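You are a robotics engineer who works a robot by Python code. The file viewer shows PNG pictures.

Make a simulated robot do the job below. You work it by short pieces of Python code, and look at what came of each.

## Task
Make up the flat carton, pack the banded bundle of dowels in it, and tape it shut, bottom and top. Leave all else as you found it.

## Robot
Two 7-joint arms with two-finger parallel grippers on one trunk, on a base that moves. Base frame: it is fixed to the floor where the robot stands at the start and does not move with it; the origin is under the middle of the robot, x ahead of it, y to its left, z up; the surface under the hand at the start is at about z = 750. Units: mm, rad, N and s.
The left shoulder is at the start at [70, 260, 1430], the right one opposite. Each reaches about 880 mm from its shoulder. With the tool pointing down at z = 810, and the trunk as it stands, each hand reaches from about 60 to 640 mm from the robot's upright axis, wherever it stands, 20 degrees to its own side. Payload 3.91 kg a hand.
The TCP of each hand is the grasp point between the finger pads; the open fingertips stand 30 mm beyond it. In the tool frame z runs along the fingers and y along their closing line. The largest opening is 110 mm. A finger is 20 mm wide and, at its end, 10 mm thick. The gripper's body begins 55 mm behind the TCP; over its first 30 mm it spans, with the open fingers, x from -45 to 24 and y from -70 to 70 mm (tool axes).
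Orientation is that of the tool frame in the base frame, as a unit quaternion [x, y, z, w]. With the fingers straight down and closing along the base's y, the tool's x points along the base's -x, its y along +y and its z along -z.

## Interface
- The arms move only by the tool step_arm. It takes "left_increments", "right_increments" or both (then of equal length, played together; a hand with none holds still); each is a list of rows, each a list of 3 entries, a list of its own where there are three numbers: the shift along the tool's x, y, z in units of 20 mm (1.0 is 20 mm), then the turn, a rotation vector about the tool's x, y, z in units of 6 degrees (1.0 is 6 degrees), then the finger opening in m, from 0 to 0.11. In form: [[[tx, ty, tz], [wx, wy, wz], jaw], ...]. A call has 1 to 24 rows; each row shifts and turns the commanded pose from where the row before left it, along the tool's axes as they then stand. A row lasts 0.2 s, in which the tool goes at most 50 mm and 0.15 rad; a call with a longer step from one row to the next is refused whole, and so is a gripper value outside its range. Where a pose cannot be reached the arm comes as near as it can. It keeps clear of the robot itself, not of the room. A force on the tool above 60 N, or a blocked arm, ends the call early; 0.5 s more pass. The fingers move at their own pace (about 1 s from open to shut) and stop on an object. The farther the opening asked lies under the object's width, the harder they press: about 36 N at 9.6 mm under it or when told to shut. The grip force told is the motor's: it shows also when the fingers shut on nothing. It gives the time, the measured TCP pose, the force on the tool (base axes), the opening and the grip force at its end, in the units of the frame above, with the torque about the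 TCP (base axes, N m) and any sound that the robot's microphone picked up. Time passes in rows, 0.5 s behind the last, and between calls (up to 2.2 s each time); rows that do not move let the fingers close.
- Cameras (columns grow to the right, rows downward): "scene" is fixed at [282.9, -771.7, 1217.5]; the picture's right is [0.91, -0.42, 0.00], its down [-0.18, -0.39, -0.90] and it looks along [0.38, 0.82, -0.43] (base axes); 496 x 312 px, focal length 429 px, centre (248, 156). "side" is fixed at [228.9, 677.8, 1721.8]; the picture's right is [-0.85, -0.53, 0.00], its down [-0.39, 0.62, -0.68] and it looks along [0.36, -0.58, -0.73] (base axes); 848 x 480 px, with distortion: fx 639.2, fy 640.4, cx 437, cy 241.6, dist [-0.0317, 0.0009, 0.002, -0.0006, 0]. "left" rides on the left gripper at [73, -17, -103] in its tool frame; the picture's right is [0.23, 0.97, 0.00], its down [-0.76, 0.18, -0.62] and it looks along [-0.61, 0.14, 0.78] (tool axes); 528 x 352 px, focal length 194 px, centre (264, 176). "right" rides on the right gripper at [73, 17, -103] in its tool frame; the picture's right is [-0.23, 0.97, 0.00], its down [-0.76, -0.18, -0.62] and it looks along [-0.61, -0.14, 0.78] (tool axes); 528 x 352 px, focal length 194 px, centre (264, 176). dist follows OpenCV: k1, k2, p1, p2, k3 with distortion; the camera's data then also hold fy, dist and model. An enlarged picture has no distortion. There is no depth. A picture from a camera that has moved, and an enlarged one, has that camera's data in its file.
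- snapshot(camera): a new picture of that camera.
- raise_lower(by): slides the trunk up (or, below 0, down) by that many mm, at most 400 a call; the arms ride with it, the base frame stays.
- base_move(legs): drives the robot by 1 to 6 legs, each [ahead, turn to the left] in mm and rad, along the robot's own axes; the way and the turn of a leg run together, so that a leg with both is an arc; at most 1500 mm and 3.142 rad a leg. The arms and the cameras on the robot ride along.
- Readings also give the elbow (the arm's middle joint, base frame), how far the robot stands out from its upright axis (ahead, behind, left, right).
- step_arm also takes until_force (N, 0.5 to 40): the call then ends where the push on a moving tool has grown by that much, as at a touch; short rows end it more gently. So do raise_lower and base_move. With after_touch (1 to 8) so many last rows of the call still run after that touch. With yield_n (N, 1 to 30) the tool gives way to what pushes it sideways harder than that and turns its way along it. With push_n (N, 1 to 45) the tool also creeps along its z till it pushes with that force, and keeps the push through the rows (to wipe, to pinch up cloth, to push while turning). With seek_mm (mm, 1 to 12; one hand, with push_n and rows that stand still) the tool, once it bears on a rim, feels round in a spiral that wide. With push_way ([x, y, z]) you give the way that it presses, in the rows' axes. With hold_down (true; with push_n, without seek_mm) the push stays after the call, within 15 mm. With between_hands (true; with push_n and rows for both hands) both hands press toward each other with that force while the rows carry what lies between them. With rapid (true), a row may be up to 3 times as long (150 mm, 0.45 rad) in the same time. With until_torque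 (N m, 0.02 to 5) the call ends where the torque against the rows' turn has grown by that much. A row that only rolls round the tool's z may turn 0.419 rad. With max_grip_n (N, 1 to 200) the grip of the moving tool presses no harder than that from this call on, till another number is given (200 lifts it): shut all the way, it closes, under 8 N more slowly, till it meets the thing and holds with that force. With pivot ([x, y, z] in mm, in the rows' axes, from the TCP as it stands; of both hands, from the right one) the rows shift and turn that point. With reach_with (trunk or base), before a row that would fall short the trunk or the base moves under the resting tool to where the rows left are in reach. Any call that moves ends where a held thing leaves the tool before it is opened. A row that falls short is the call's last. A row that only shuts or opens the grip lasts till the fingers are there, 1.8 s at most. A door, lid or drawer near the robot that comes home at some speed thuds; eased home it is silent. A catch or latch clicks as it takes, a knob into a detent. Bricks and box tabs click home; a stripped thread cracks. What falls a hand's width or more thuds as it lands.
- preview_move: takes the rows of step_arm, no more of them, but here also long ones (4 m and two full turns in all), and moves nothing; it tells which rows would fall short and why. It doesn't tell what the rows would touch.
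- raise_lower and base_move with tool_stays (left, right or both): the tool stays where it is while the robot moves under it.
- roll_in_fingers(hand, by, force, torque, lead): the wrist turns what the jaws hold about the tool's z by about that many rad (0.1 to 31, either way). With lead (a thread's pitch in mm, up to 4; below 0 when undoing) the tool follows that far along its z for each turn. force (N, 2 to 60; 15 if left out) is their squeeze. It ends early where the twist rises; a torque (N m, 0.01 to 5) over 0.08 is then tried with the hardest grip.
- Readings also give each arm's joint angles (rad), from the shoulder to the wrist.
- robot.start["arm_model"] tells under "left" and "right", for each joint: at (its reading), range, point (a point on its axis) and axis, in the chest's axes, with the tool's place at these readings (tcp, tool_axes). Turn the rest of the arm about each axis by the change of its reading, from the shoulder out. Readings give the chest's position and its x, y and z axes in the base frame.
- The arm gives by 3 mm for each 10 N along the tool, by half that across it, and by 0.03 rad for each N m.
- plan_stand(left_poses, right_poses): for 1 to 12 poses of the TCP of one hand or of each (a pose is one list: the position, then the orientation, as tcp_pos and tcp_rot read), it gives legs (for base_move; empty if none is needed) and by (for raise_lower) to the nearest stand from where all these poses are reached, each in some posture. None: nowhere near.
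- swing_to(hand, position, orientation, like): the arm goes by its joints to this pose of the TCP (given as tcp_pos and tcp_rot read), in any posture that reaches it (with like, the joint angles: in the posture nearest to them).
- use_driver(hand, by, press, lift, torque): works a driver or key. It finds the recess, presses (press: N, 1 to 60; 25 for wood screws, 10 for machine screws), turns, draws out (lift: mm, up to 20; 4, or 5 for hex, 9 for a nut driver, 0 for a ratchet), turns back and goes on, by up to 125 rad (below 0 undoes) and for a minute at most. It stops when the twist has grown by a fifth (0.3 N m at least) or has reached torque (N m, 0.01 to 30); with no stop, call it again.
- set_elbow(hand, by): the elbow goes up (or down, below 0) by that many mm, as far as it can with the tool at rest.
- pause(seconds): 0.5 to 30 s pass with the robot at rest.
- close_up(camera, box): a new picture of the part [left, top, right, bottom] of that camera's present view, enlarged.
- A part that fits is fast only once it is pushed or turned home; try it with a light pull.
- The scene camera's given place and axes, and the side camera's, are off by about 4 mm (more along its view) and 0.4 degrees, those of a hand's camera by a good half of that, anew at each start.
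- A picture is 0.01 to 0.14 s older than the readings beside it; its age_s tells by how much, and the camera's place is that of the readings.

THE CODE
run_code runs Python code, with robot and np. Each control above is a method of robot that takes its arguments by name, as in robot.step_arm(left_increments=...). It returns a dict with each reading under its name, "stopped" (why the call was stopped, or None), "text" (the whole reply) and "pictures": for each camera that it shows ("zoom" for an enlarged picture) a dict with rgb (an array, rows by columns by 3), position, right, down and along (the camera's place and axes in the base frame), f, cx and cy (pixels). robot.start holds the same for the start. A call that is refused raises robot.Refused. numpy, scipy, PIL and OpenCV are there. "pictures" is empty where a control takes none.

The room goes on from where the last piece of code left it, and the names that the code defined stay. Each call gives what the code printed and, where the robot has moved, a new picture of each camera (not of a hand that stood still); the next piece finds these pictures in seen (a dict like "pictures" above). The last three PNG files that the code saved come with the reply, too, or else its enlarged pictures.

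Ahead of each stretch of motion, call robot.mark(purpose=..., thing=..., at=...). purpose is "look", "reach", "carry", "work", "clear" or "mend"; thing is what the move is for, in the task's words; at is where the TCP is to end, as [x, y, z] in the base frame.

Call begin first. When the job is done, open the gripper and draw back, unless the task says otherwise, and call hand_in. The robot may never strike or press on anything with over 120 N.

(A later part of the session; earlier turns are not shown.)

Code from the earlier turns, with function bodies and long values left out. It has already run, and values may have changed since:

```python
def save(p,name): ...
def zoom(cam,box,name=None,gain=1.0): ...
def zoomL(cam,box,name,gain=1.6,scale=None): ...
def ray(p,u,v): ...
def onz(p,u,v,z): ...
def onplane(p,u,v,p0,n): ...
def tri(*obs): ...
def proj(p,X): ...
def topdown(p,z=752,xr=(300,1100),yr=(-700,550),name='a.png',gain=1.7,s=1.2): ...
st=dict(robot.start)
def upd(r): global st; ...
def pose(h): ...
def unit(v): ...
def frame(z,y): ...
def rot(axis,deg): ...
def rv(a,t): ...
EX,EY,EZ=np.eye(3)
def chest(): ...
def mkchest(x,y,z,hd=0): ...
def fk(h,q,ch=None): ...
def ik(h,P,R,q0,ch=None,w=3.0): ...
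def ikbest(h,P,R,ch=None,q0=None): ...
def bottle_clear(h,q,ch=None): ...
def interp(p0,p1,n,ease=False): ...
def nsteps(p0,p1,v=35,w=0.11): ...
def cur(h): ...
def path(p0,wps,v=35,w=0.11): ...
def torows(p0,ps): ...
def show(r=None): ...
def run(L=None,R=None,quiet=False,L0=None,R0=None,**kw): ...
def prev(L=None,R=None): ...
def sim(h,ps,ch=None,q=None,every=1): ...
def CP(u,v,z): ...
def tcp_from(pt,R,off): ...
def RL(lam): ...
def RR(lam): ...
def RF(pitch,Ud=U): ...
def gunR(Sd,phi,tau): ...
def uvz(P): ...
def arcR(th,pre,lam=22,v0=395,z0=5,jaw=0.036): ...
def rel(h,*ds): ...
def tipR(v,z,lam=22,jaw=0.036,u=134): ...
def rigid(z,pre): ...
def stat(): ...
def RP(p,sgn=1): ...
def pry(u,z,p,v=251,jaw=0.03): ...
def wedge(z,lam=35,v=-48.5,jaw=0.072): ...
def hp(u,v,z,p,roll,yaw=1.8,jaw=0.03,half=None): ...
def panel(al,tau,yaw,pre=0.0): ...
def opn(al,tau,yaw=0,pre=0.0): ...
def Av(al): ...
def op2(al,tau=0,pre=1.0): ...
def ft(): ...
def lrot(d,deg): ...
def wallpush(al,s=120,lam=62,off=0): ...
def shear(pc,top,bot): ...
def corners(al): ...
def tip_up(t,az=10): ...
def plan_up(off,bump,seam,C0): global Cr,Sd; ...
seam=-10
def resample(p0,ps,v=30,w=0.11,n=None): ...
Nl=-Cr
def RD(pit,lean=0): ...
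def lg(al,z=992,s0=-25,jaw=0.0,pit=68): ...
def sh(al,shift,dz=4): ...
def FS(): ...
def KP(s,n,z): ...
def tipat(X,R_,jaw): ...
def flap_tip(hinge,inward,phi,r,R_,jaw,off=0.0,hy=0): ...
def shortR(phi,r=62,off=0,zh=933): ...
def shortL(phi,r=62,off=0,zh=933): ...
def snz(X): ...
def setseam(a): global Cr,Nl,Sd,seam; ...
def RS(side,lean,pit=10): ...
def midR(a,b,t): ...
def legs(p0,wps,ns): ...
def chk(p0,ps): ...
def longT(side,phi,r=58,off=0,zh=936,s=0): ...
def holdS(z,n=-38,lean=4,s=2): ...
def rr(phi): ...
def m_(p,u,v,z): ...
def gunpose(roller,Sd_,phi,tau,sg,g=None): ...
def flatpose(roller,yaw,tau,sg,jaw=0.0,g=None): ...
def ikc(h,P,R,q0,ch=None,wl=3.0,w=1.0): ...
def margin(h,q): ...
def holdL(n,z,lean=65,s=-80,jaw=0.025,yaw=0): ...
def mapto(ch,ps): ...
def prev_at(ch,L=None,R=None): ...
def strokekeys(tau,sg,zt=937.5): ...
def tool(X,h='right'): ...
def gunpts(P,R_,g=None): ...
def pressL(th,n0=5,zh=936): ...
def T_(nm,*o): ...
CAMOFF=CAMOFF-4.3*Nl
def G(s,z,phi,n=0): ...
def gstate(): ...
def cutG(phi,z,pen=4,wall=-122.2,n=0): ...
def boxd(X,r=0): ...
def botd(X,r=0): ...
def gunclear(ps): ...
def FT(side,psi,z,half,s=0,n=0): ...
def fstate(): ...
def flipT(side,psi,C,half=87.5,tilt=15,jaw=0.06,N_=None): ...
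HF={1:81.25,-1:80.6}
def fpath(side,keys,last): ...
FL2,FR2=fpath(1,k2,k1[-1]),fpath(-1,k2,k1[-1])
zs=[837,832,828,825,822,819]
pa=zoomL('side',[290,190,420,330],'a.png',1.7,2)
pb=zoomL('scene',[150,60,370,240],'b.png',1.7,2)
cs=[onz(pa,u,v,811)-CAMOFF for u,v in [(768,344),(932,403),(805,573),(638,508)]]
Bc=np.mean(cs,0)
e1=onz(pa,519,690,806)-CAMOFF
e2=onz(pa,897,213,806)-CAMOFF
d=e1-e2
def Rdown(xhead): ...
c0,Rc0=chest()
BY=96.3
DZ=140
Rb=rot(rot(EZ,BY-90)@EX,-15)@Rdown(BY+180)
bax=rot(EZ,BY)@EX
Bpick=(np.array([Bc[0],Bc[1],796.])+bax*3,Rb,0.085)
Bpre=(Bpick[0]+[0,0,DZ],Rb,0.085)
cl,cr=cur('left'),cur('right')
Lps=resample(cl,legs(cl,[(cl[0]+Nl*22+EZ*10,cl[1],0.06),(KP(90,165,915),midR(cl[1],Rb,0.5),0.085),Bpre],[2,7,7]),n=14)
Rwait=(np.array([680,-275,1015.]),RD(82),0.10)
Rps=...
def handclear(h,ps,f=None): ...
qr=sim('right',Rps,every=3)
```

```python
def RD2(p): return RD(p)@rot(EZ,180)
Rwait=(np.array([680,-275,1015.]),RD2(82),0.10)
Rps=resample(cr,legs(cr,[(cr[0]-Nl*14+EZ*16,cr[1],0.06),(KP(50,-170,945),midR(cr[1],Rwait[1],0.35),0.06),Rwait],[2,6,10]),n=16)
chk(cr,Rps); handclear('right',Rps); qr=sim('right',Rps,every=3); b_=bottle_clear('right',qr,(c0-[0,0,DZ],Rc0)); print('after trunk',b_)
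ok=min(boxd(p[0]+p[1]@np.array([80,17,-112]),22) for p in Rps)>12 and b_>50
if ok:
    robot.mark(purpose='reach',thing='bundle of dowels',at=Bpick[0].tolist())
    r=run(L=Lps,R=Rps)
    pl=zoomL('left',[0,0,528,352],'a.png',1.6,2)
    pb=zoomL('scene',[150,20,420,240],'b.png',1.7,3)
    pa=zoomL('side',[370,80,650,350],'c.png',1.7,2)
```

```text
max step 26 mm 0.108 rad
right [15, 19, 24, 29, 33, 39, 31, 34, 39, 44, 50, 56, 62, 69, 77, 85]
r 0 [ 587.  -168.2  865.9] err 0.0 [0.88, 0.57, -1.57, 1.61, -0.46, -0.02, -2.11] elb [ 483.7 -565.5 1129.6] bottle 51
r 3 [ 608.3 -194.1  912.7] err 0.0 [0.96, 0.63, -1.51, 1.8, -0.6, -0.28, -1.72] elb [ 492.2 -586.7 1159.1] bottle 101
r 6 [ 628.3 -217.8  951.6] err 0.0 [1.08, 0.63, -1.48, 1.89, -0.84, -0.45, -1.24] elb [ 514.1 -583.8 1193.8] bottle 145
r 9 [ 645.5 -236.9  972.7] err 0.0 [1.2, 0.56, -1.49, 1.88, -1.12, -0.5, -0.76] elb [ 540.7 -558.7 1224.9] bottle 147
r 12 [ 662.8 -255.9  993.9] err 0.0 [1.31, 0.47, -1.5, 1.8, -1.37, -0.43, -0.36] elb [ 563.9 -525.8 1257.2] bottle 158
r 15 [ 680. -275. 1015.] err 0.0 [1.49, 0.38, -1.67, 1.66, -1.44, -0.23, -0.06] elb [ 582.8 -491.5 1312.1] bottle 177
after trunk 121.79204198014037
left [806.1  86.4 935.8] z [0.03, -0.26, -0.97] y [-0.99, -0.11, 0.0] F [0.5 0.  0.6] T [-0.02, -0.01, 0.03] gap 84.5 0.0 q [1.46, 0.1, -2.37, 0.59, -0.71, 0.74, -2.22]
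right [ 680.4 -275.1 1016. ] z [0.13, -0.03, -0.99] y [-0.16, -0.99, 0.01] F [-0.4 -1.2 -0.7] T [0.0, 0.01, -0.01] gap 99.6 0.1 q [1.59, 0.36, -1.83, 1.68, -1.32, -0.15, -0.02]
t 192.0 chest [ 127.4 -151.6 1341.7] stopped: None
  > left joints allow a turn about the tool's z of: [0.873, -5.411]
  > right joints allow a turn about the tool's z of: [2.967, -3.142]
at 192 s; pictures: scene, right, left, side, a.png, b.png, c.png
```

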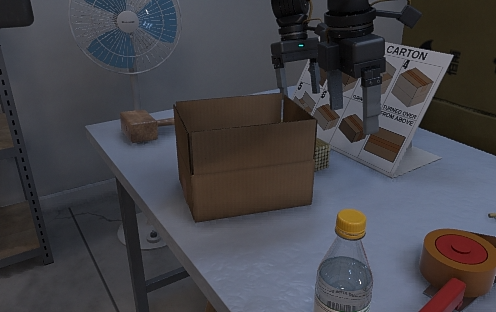

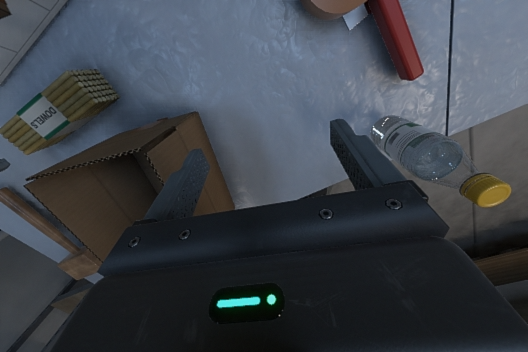

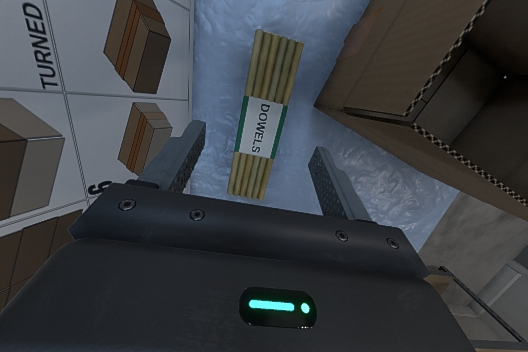

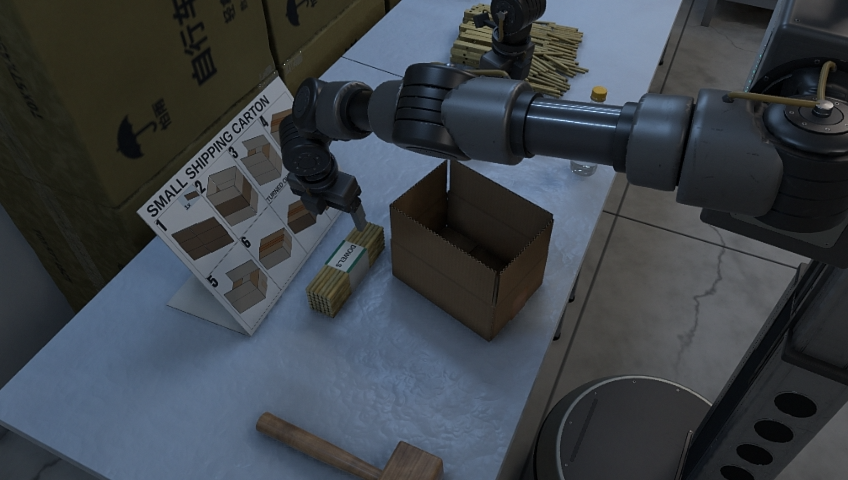

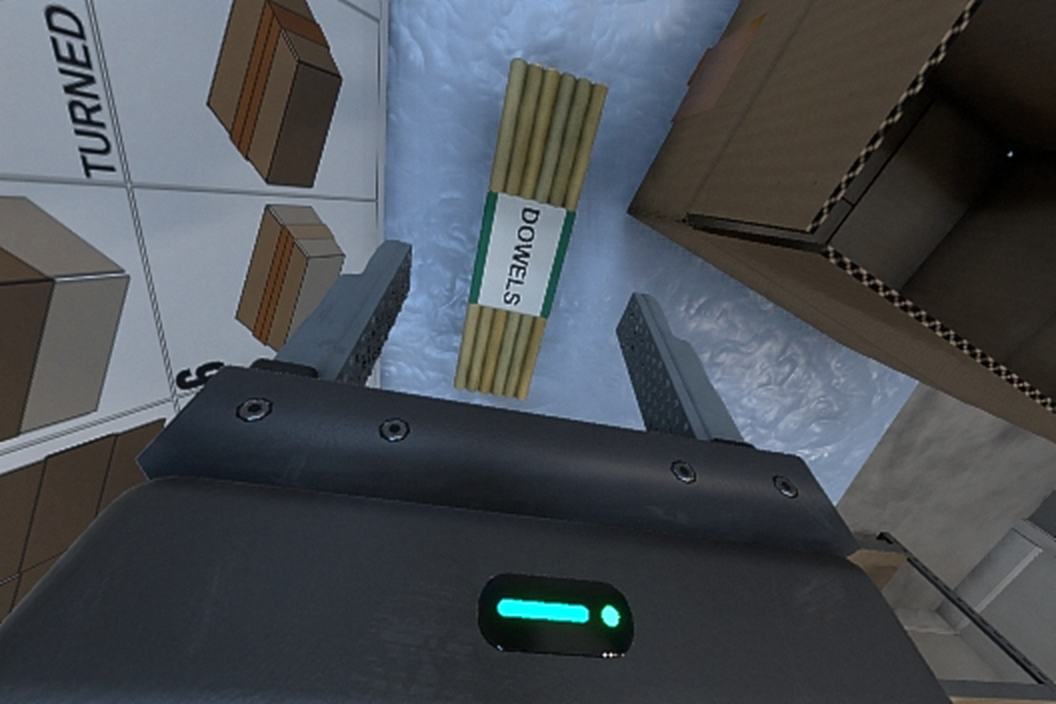

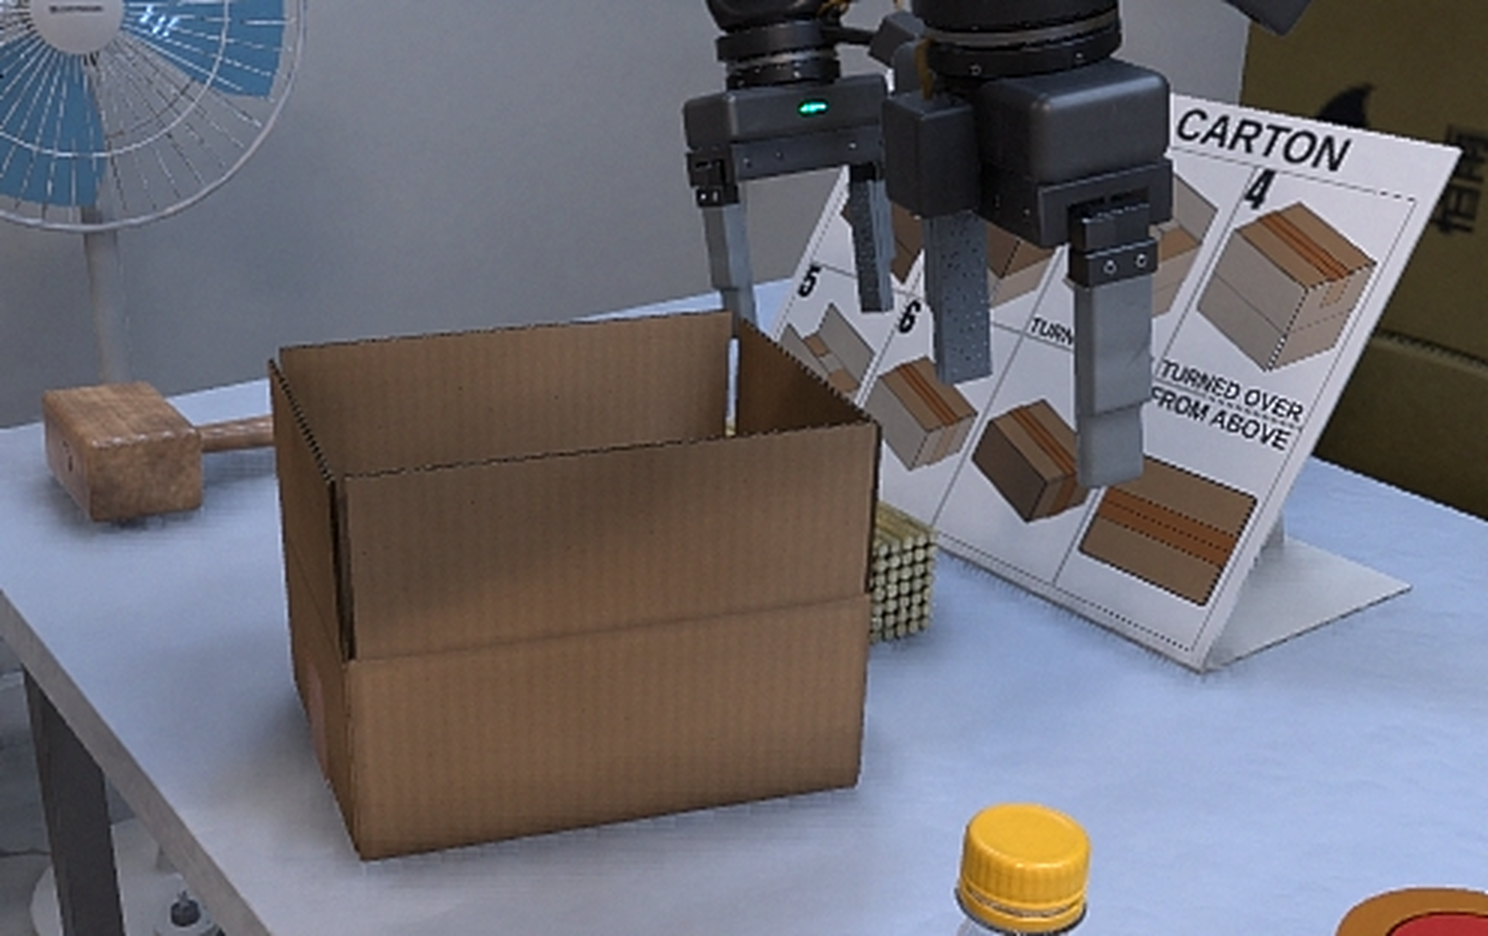

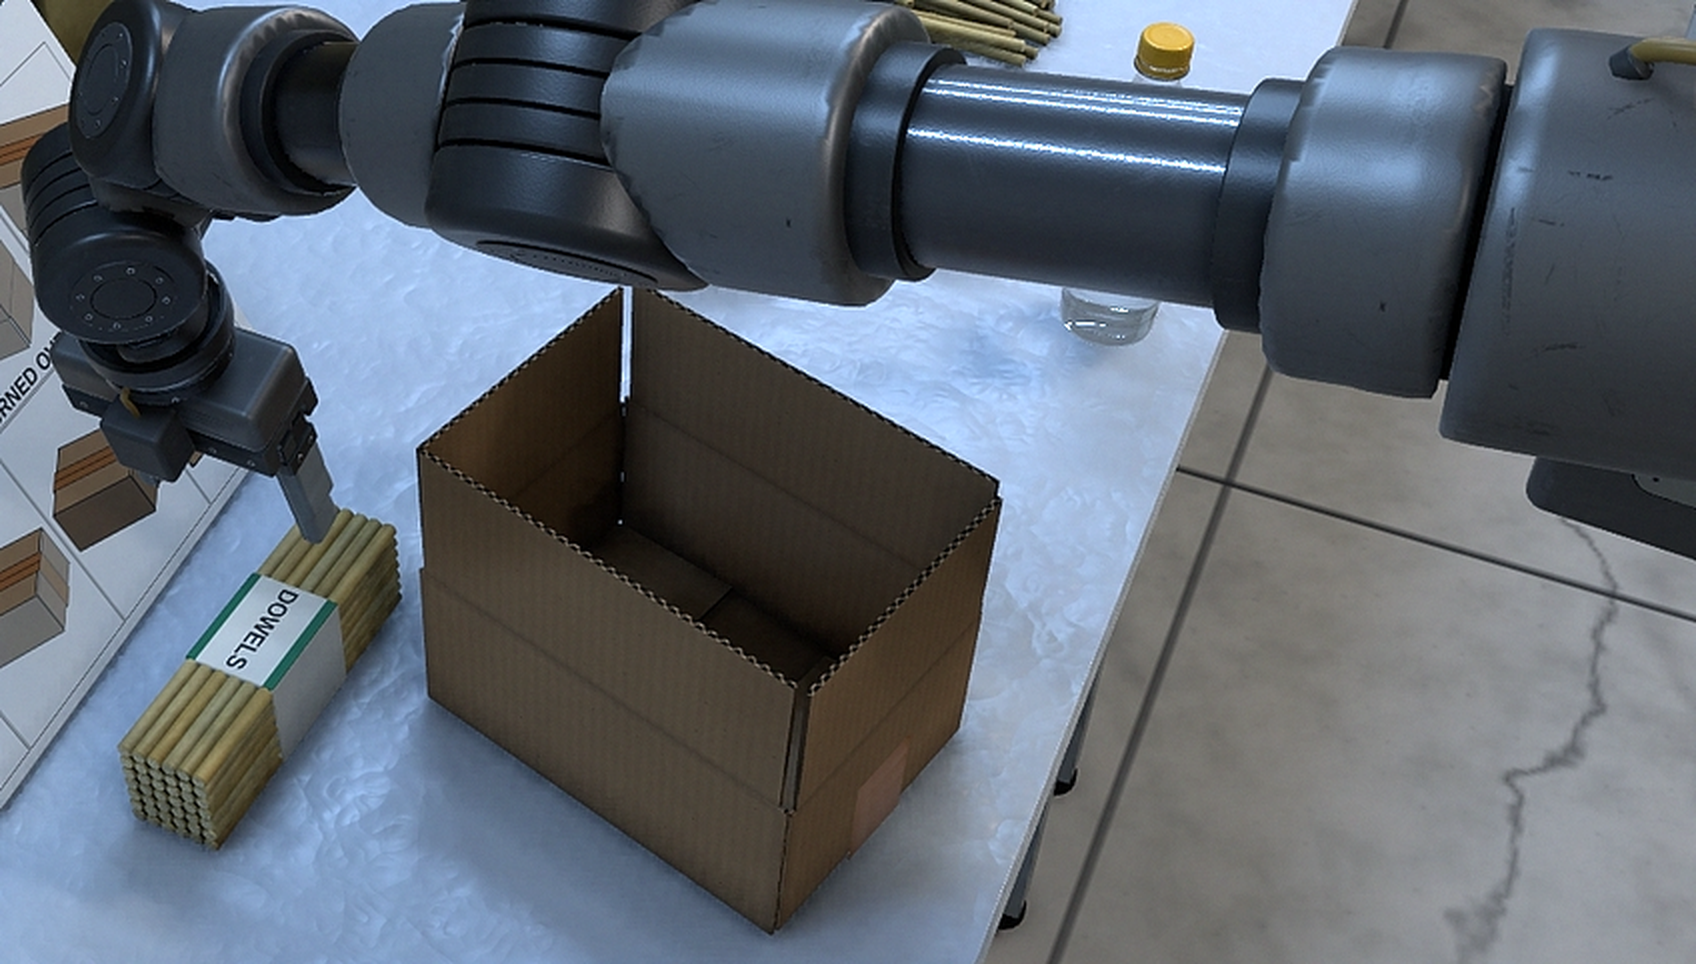

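```python
P,R_=pose('left')
print('screws',[tool(onplane(pl,u,v,P+R_[:,0]*24,R_[:,0]),'left') for u,v in [(254,409),(394,428),(684,471),(786,486)]])
print('tips',[tool(onplane(pl,u,v,P+R_[:,2]*29,R_[:,2]),'left') for u,v in [(412,245),(634,292)]])
cs=[onz(pl,u,v,812) for u,v in [(489,191),(577,211),(552,319),(468,302)]]; Bh=np.mean(cs,0); d=(cs[2]+cs[3]-cs[0]-cs[1]); print(Bh,np.degrees(np.arctan2(d[1],d[0])),np.linalg.norm(cs[0]-cs[1]))
A=T_('Rflap near',(pa,997,482),(pb,346,477)); B=T_('Lflap near',(pa,797,686),(pb,279,349)); C=T_('Lflap far',(pa,424,452),(pb,731,311)); D=T_('far flap right',(pa,620,288),(pb,880,426))
T_('near flap right',(pa,1000,498),(pb,334,481)); T_('near flap left',(pa,811,694),(pb,271,361))
print('bottom',m_(pa,428,696,750)[1],m_(pa,772,934,750)[1],m_(pb,362,860,750)[1],m_(pb,857,785,750)[1])
T_('hinge near right',(pa,981,620),(pb,346,660))
```

```text
screws [array([ 24. , -47.4, -63.6]), array([ 24. , -27.9, -63.3]), array([ 24. ,  19.8, -63.4]), array([ 24. ,  39.3, -63.4])]
tips [array([  9.1, -45.9,  29. ]), array([ 9.2, 38. , 29. ])]
[805.4  83.1 812. ] 96.65976055988502 52.53667354822216
Rflap near [ 477.7 -101.9  939.1] [-110.9  -84.3  939.1] [0.3, 0.3]
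Lflap near [498.4  67.3 939.7] [-117.2   86.   939.7] [0.4, 0.4]
Lflap far [728.3  31.  939.9] [115.6  86.5 939.9] [0.9, 0.9]
far flap right [ 713.6 -133.3  935.7] [127.  -78.  935.7] [1.5, 1.5]
near flap right [473.5 -96.2 935.6] [-115.9  -79.4  935.6] [0.4, 0.4]
near flap left [492.8  64.3 935.1] [-122.2   82.1  935.1] [0.1, 0.1]
bottom [123.5  90.  750. ] [-119.8   89.7  750. ] [-113.7  -78.   750. ] [127.3 -78.8 750. ]
hinge near right [472.5 -93.7 851.1] [-117.2  -77.   851.1] [2.4, 2.4]
at 192 s; pictures: none, as the robot has not moved
```

```python
Cc=KP(2.3,2,0); setseam(-8.9); print(Cc)
Bc=np.array([803.2,83.2,781.]); Bpick=(np.array([Bc[0],Bc[1],795.])+bax*3.5,Rb,0.085)
r=upd(robot.raise_lower(by=-138)); show(r)
if not r['stopped'] and np.linalg.norm(st['left_force'])<3:
    r=run(L=[Bpick,(Bpick[0],Rb,0.07)],quiet=True)
    r=run(L=[(Bpick[0],Rb,0.0)],L0=Bpick)
    bgrip=cur('left')
    pl=zoomL('left',[0,0,528,352],'a.png',1.6,2)
```

```text
[603.1 -34.6   0. ]
left [808.5  85.9 799.7] z [0.03, -0.26, -0.97] y [-0.99, -0.11, 0.0] F [0.2 0.4 0.1] T [-0.03, -0.01, -0.04] gap 84.5 0.0 q [1.46, 0.09, -2.39, 0.56, -0.69, 0.77, -2.21]
right [ 679.8 -275.8  878.8] z [0.13, -0.02, -0.99] y [-0.16, -0.99, 0.0] F [-0.2  1.4  0.3] T [0.02, 0.01, 0.01] gap 99.6 0.1 q [1.58, 0.36, -1.83, 1.68, -1.31, -0.15, -0.02]
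t 194.3 chest [ 126.  -151.5 1206.6] stopped: None
left [802.4  86.3 795.1] z [0.03, -0.26, -0.97] y [-0.99, -0.11, 0.0] F [-0.2  0.1  0.7] T [0.05, 0.02, -0.01] gap 53.8 35.9 q [1.46, 0.11, -2.36, 0.62, -0.7, 0.72, -2.22]
right [ 680.  -274.8  879.9] z [0.13, -0.02, -0.99] y [-0.16, -0.99, 0.0] F [0.6 0.4 0.9] T [-0.01, 0.05, 0.0] gap 99.6 0.1 q [1.58, 0.36, -1.83, 1.68, -1.31, -0.15, -0.02]
t 196.0 chest [ 126.9 -152.3 1207.2] stopped: None
  > left_mean force: [-0.18, -0.25, 0.53]
  > right_mean force: [0.11, 0.03, -0.07]
  > left joints allow a turn about the tool's z of: [1.047, -5.585]
at 196 s; pictures: scene, right, left, side, a.png
```

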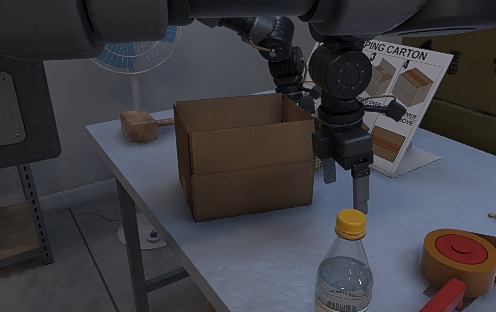

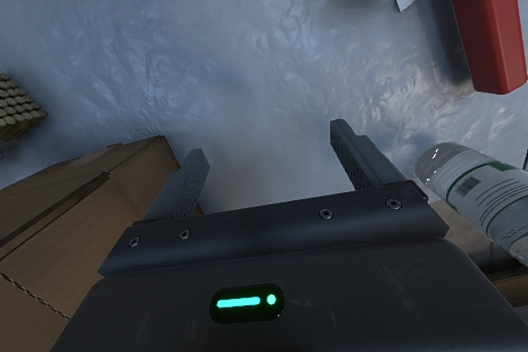

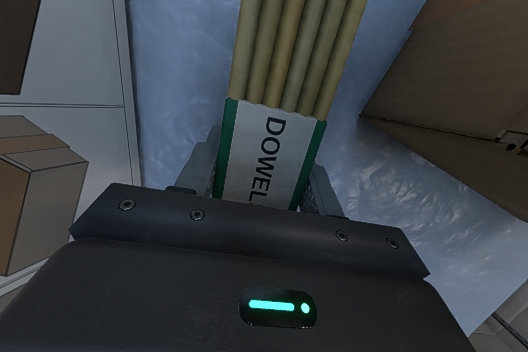

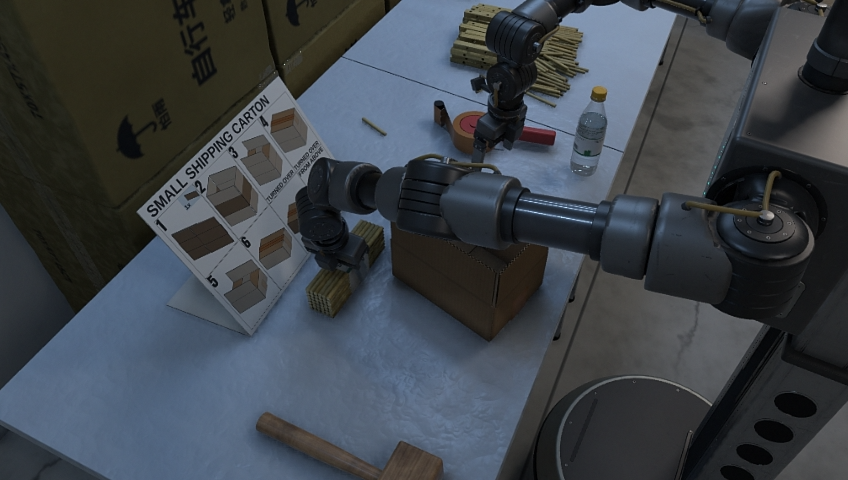

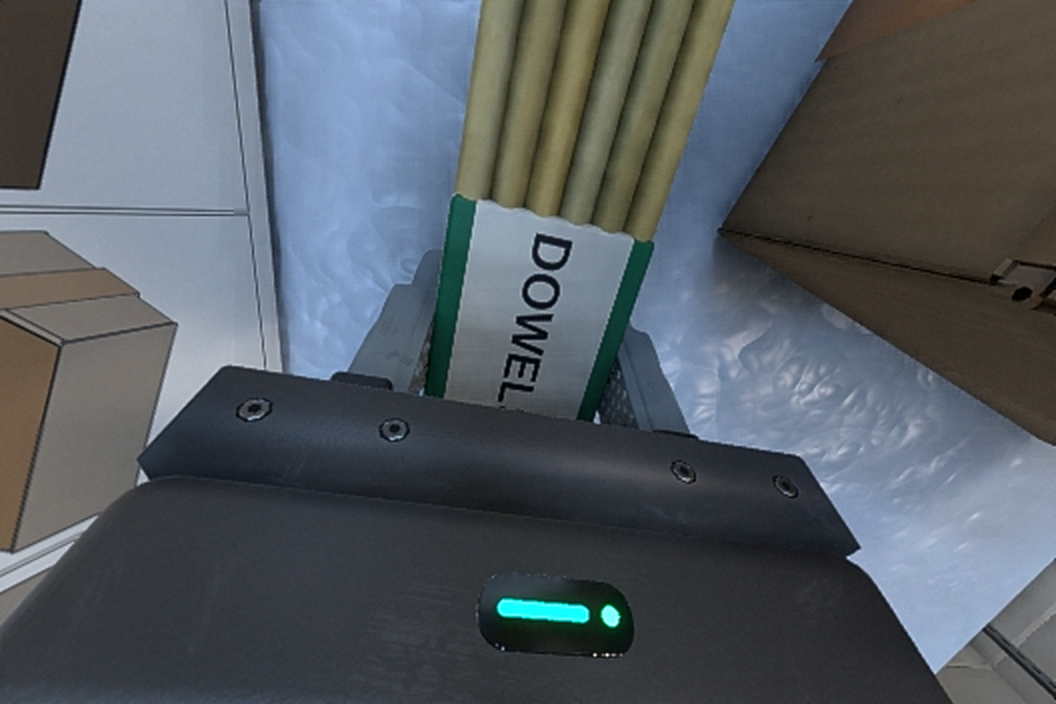

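```python
Rpl=rot(EZ,(seam+360)-(BY+180))@Rb
Bplace=(KP(-3.5,0,801),Rpl,0.)
robot.mark(purpose='carry',thing='bundle of dowels',at=Bplace[0].tolist())
r=upd(robot.raise_lower(by=145)); show(r)
cl=cur('left'); Bab=(KP(-3.5,0,1005),Rpl,0.)
Lps=resample(cl,legs(cl,[(cl[0]+[-8,0,50],Rb,0.),(cl[0]+[-40,-14,78],midR(Rb,Rpl,0.18),0.),(KP(12,12,1020),midR(Rb,Rpl,0.95),0.),Bab],[3,3,10,2]),v=28,w=0.105)
def bclear(ps):
    o=[]
    for P,R_,_ in ps:
        w=R_[:,1]; l=np.cross(w,EZ); o.append(round(min(boxd(P+l*a+w*b-EZ*46) for a in(-104,-50,0,50,104) for b in(-27,27))))
    return o
bc=bclear(Lps); print(len(Lps),bc); sim('left',Lps+[Bplace],every=6)
pv=robot.preview_move(left_increments=torows(cl,Lps+[Bplace]))['text']; print(pv)
if 'every row' in pv and min(bc)>14:
    r=run(L=Lps)
    pl=zoomL('left',[0,0,528,352],'a.png',1.8,2)
    pb=zoomL('scene',[150,0,420,220],'b.png',1.7,3)
    pa=zoomL('side',[370,80,650,350],'c.png',1.7,2)
```

```text
left [802.8  87.7 936.8] z [0.03, -0.26, -0.97] y [-0.99, -0.11, 0.0] F [ 0.2  0.2 -2.9] T [0.0, 0.0, 0.01] gap 53.8 36.5 q [1.45, 0.11, -2.32, 0.59, -0.74, 0.71, -2.26]
right [ 680.8 -275.2 1023.5] z [0.13, -0.03, -0.99] y [-0.16, -0.99, 0.01] F [0.5 0.4 0.5] T [-0.01, 0.02, 0.03] gap 99.6 0.0 q [1.59, 0.36, -1.83, 1.68, -1.31, -0.15, -0.02]
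t 198.2 chest [ 127.7 -153.  1351.9] stopped: None
15 [38, 33, 29, 32, 31, 30, 30, 31, 31, 32, 32, 33, 33, 34, 19]
l 0 [798.5  87.7 963.5] err 0.0 [1.52, 0.16, -2.27, 0.73, -0.78, 0.65, -2.25] elb [ 552.   174.  1310.6] bottle 550
l 6 [ 721.3   45.8 1016.3] err 0.0 [1.63, 0.41, -1.99, 1.48, -0.92, 0.06, -1.48] elb [ 529.   260.2 1359. ] bottle 477
l 12 [ 632.8  -13.8 1019.4] err 0.0 [1.61, 0.32, -1.91, 1.87, -1.14, -0.3, -0.46] elb [ 541.1  227.9 1354.4] bottle 383
l 15 [599.6 -34.  801. ] err 0.1 [1.22, 0.15, -2.17, 1.48, -0.76, -0.52, -0.51] elb [ 526.1  166.1 1206.2] bottle 312
every row is in reach
left [ 598.8  -34.4 1005.9] z [0.26, -0.04, -0.97] y [-0.16, -0.99, -0.0] F [-0.4 -0.2 -2.9] T [-0.02, 0.02, -0.02] gap 53.8 35.7 q [1.6, 0.22, -1.94, 1.95, -1.19, -0.37, -0.1]
right [ 680.3 -274.2 1024. ] z [0.13, -0.02, -0.99] y [-0.16, -0.99, 0.0] F [-0.7 -0.8  0.3] T [0.04, 0.04, -0.01] gap 99.6 0.0 q [1.58, 0.36, -1.83, 1.68, -1.31, -0.15, -0.02]
t 201.7 chest [ 127.9 -152.9 1351.9] stopped: None
  > left joints allow a turn about the tool's z of: [2.967, -3.142]
at 202 s; pictures: scene, right, left, side, a.png, b.png, c.png
```

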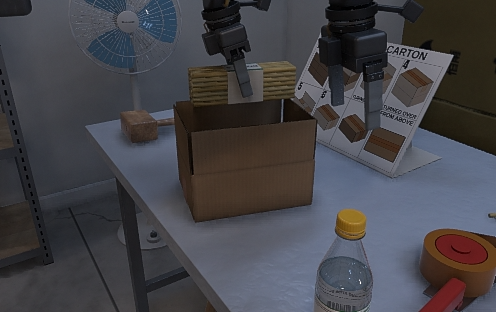

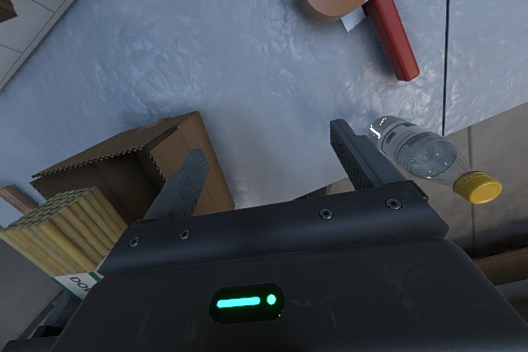

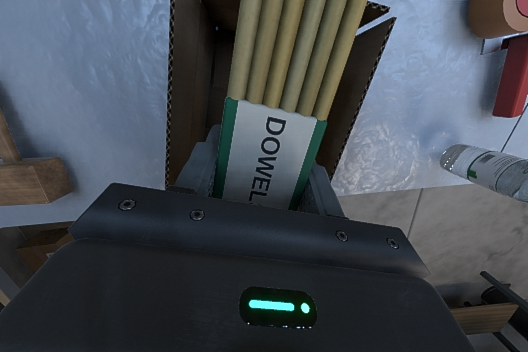

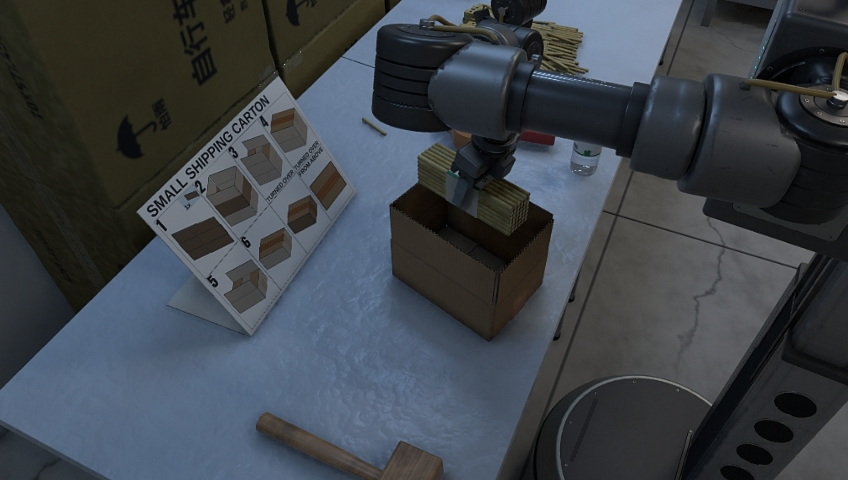

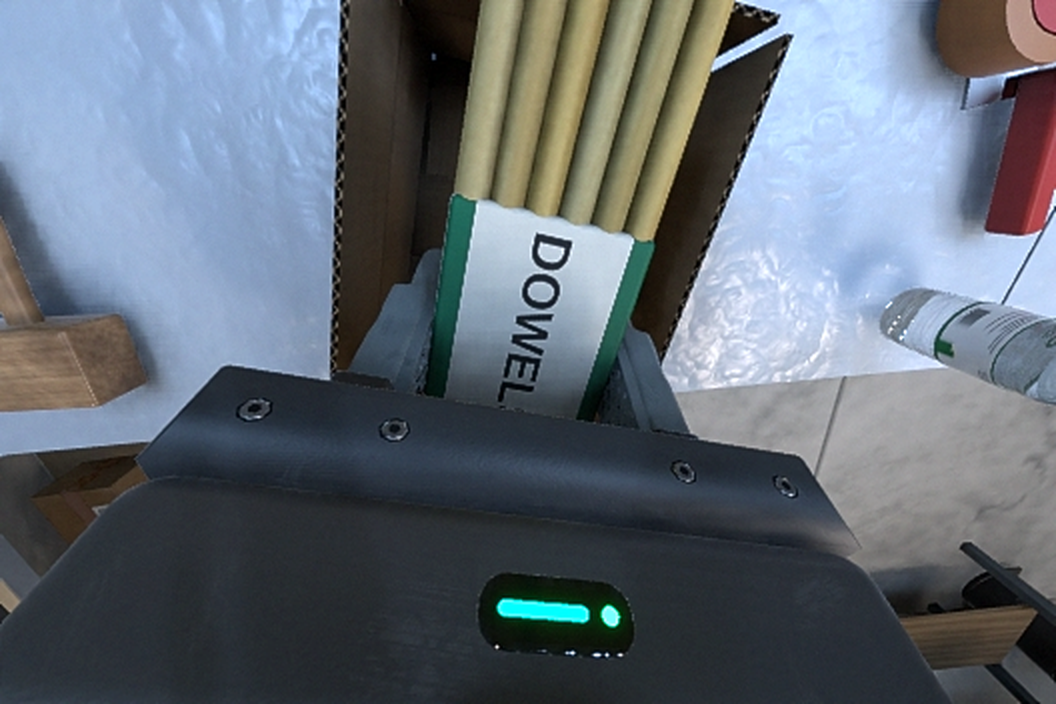

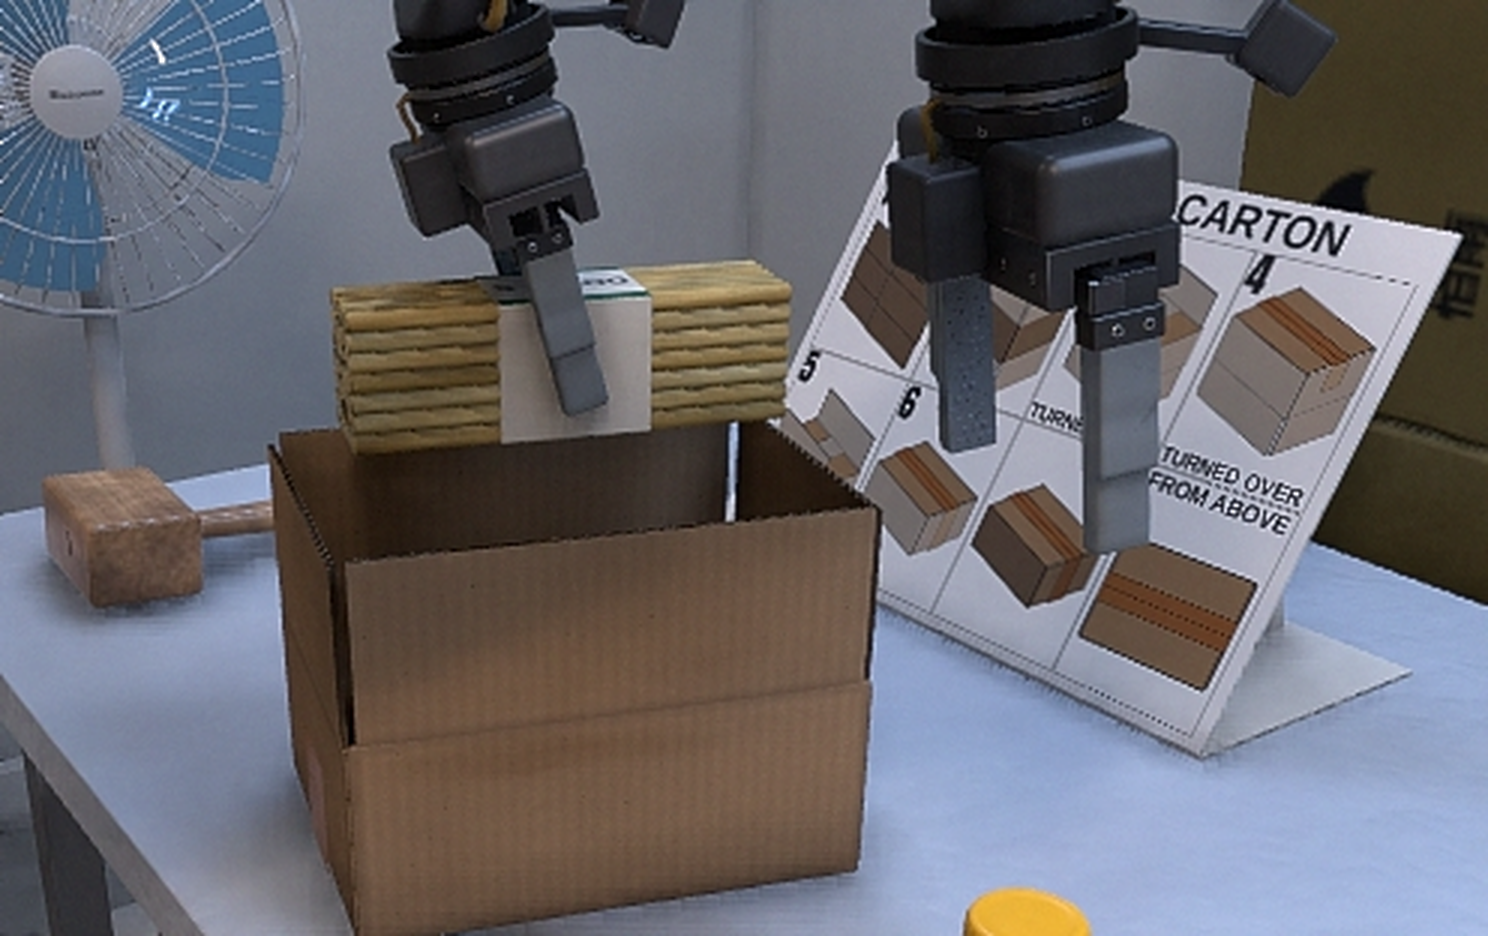

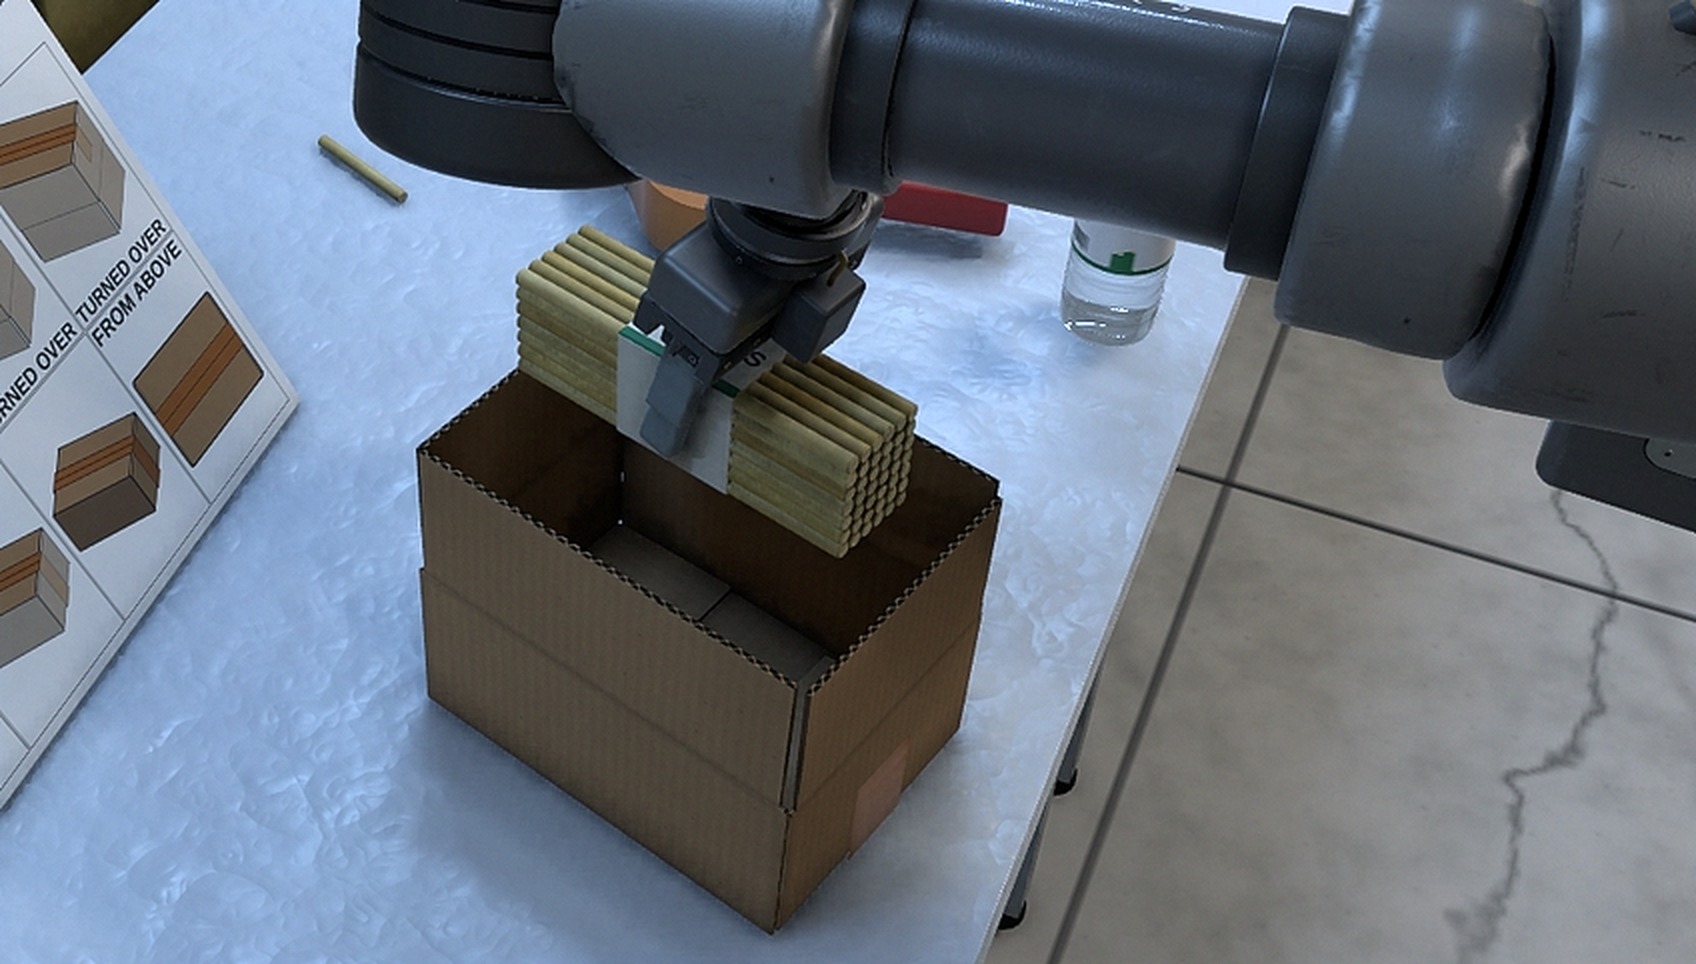

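```python
e1=snz(T_('near top right',(pa,916,408),(pb,345,313))); e2=snz(T_('far top right',(pa,585,228),(pb,790,289)))
mid=(e1[0]+e2[0])/2; print('mid',mid)
if abs(mid)<7:
    cl=cur('left'); Bplace=(KP(-3.5-mid,0,801),Rpl,0.)
    r=run(L=legs(cl,[(Bplace[0]+[0,0,190],Rpl,0.),(Bplace[0]+[0,0,24],Rpl,0.),(Bplace[0]+[0,0,11],Rpl,0.)],[1,7,1]))
    if not r['stopped']:
        r=run(L=rel('left',*[[0,0,-z] for z in (4,8,11,14,17)]),until_force=3.5)
    pa=zoomL('side',[370,80,650,350],'c.png',1.7,1)
    pl=zoomL('left',[0,0,528,352],'a.png',2.2,2)
```

```text
near top right [ 501.9  -40.8 1024.3] [ -99.   -21.8 1024.3] [0.2, 0.2]
far top right [ 698.3  -73.1 1022.5] [ 100.1  -23.4 1022.5] [1.6, 1.6]
mid 0.5518968535297972
left [599.5 -34.  814.1] z [0.25, -0.04, -0.97] y [-0.15, -0.99, -0.0] F [-0.2  0.3 -3.7] T [-0.01, 0.01, 0.02] gap 53.8 35.9 q [1.23, 0.17, -2.11, 1.51, -0.82, -0.54, -0.51]
right [ 679.9 -275.5 1022.9] z [0.13, -0.02, -0.99] y [-0.16, -0.99, 0.0] F [-0.1  0.5 -0.7] T [0.01, 0.03, 0.03] gap 99.6 0.0 q [1.59, 0.36, -1.83, 1.68, -1.31, -0.15, -0.02]
t 204.0 chest [ 126.9 -152.4 1350.1] stopped: None
  > left joints allow a turn about the tool's z of: [2.793, -6.283]
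left [599.4 -32.7 801.4] z [0.26, -0.04, -0.96] y [-0.15, -0.99, -0.0] F [-0.2  1.3 -3.6] T [0.01, -0.02, -0.06] gap 53.8 35.7 q [1.2, 0.17, -2.12, 1.48, -0.79, -0.55, -0.53]
right [ 679.7 -275.4 1022.8] z [0.13, -0.02, -0.99] y [-0.16, -0.99, 0.0] F [ 0.2 -0.3  0. ] T [-0.01, -0.02, -0.01] gap 99.6 0.0 q [1.59, 0.36, -1.83, 1.68, -1.31, -0.15, -0.02]
t 205.6 chest [ 126.8 -152.3 1350. ] stopped: stopped in row 5 (left hand): the force on the tool changed by as much as was asked; the commanded pose now lies on the row's line, as far along as the tool got
  > left joints allow a turn about the tool's z of: [2.793, -6.283]
  > stopped in row 5 (left hand): the force on the tool changed by as much as was asked; the commanded pose now lies on the row's line, as far along as the tool got
at 206 s; pictures: scene, left, side, c.png, a.png
```

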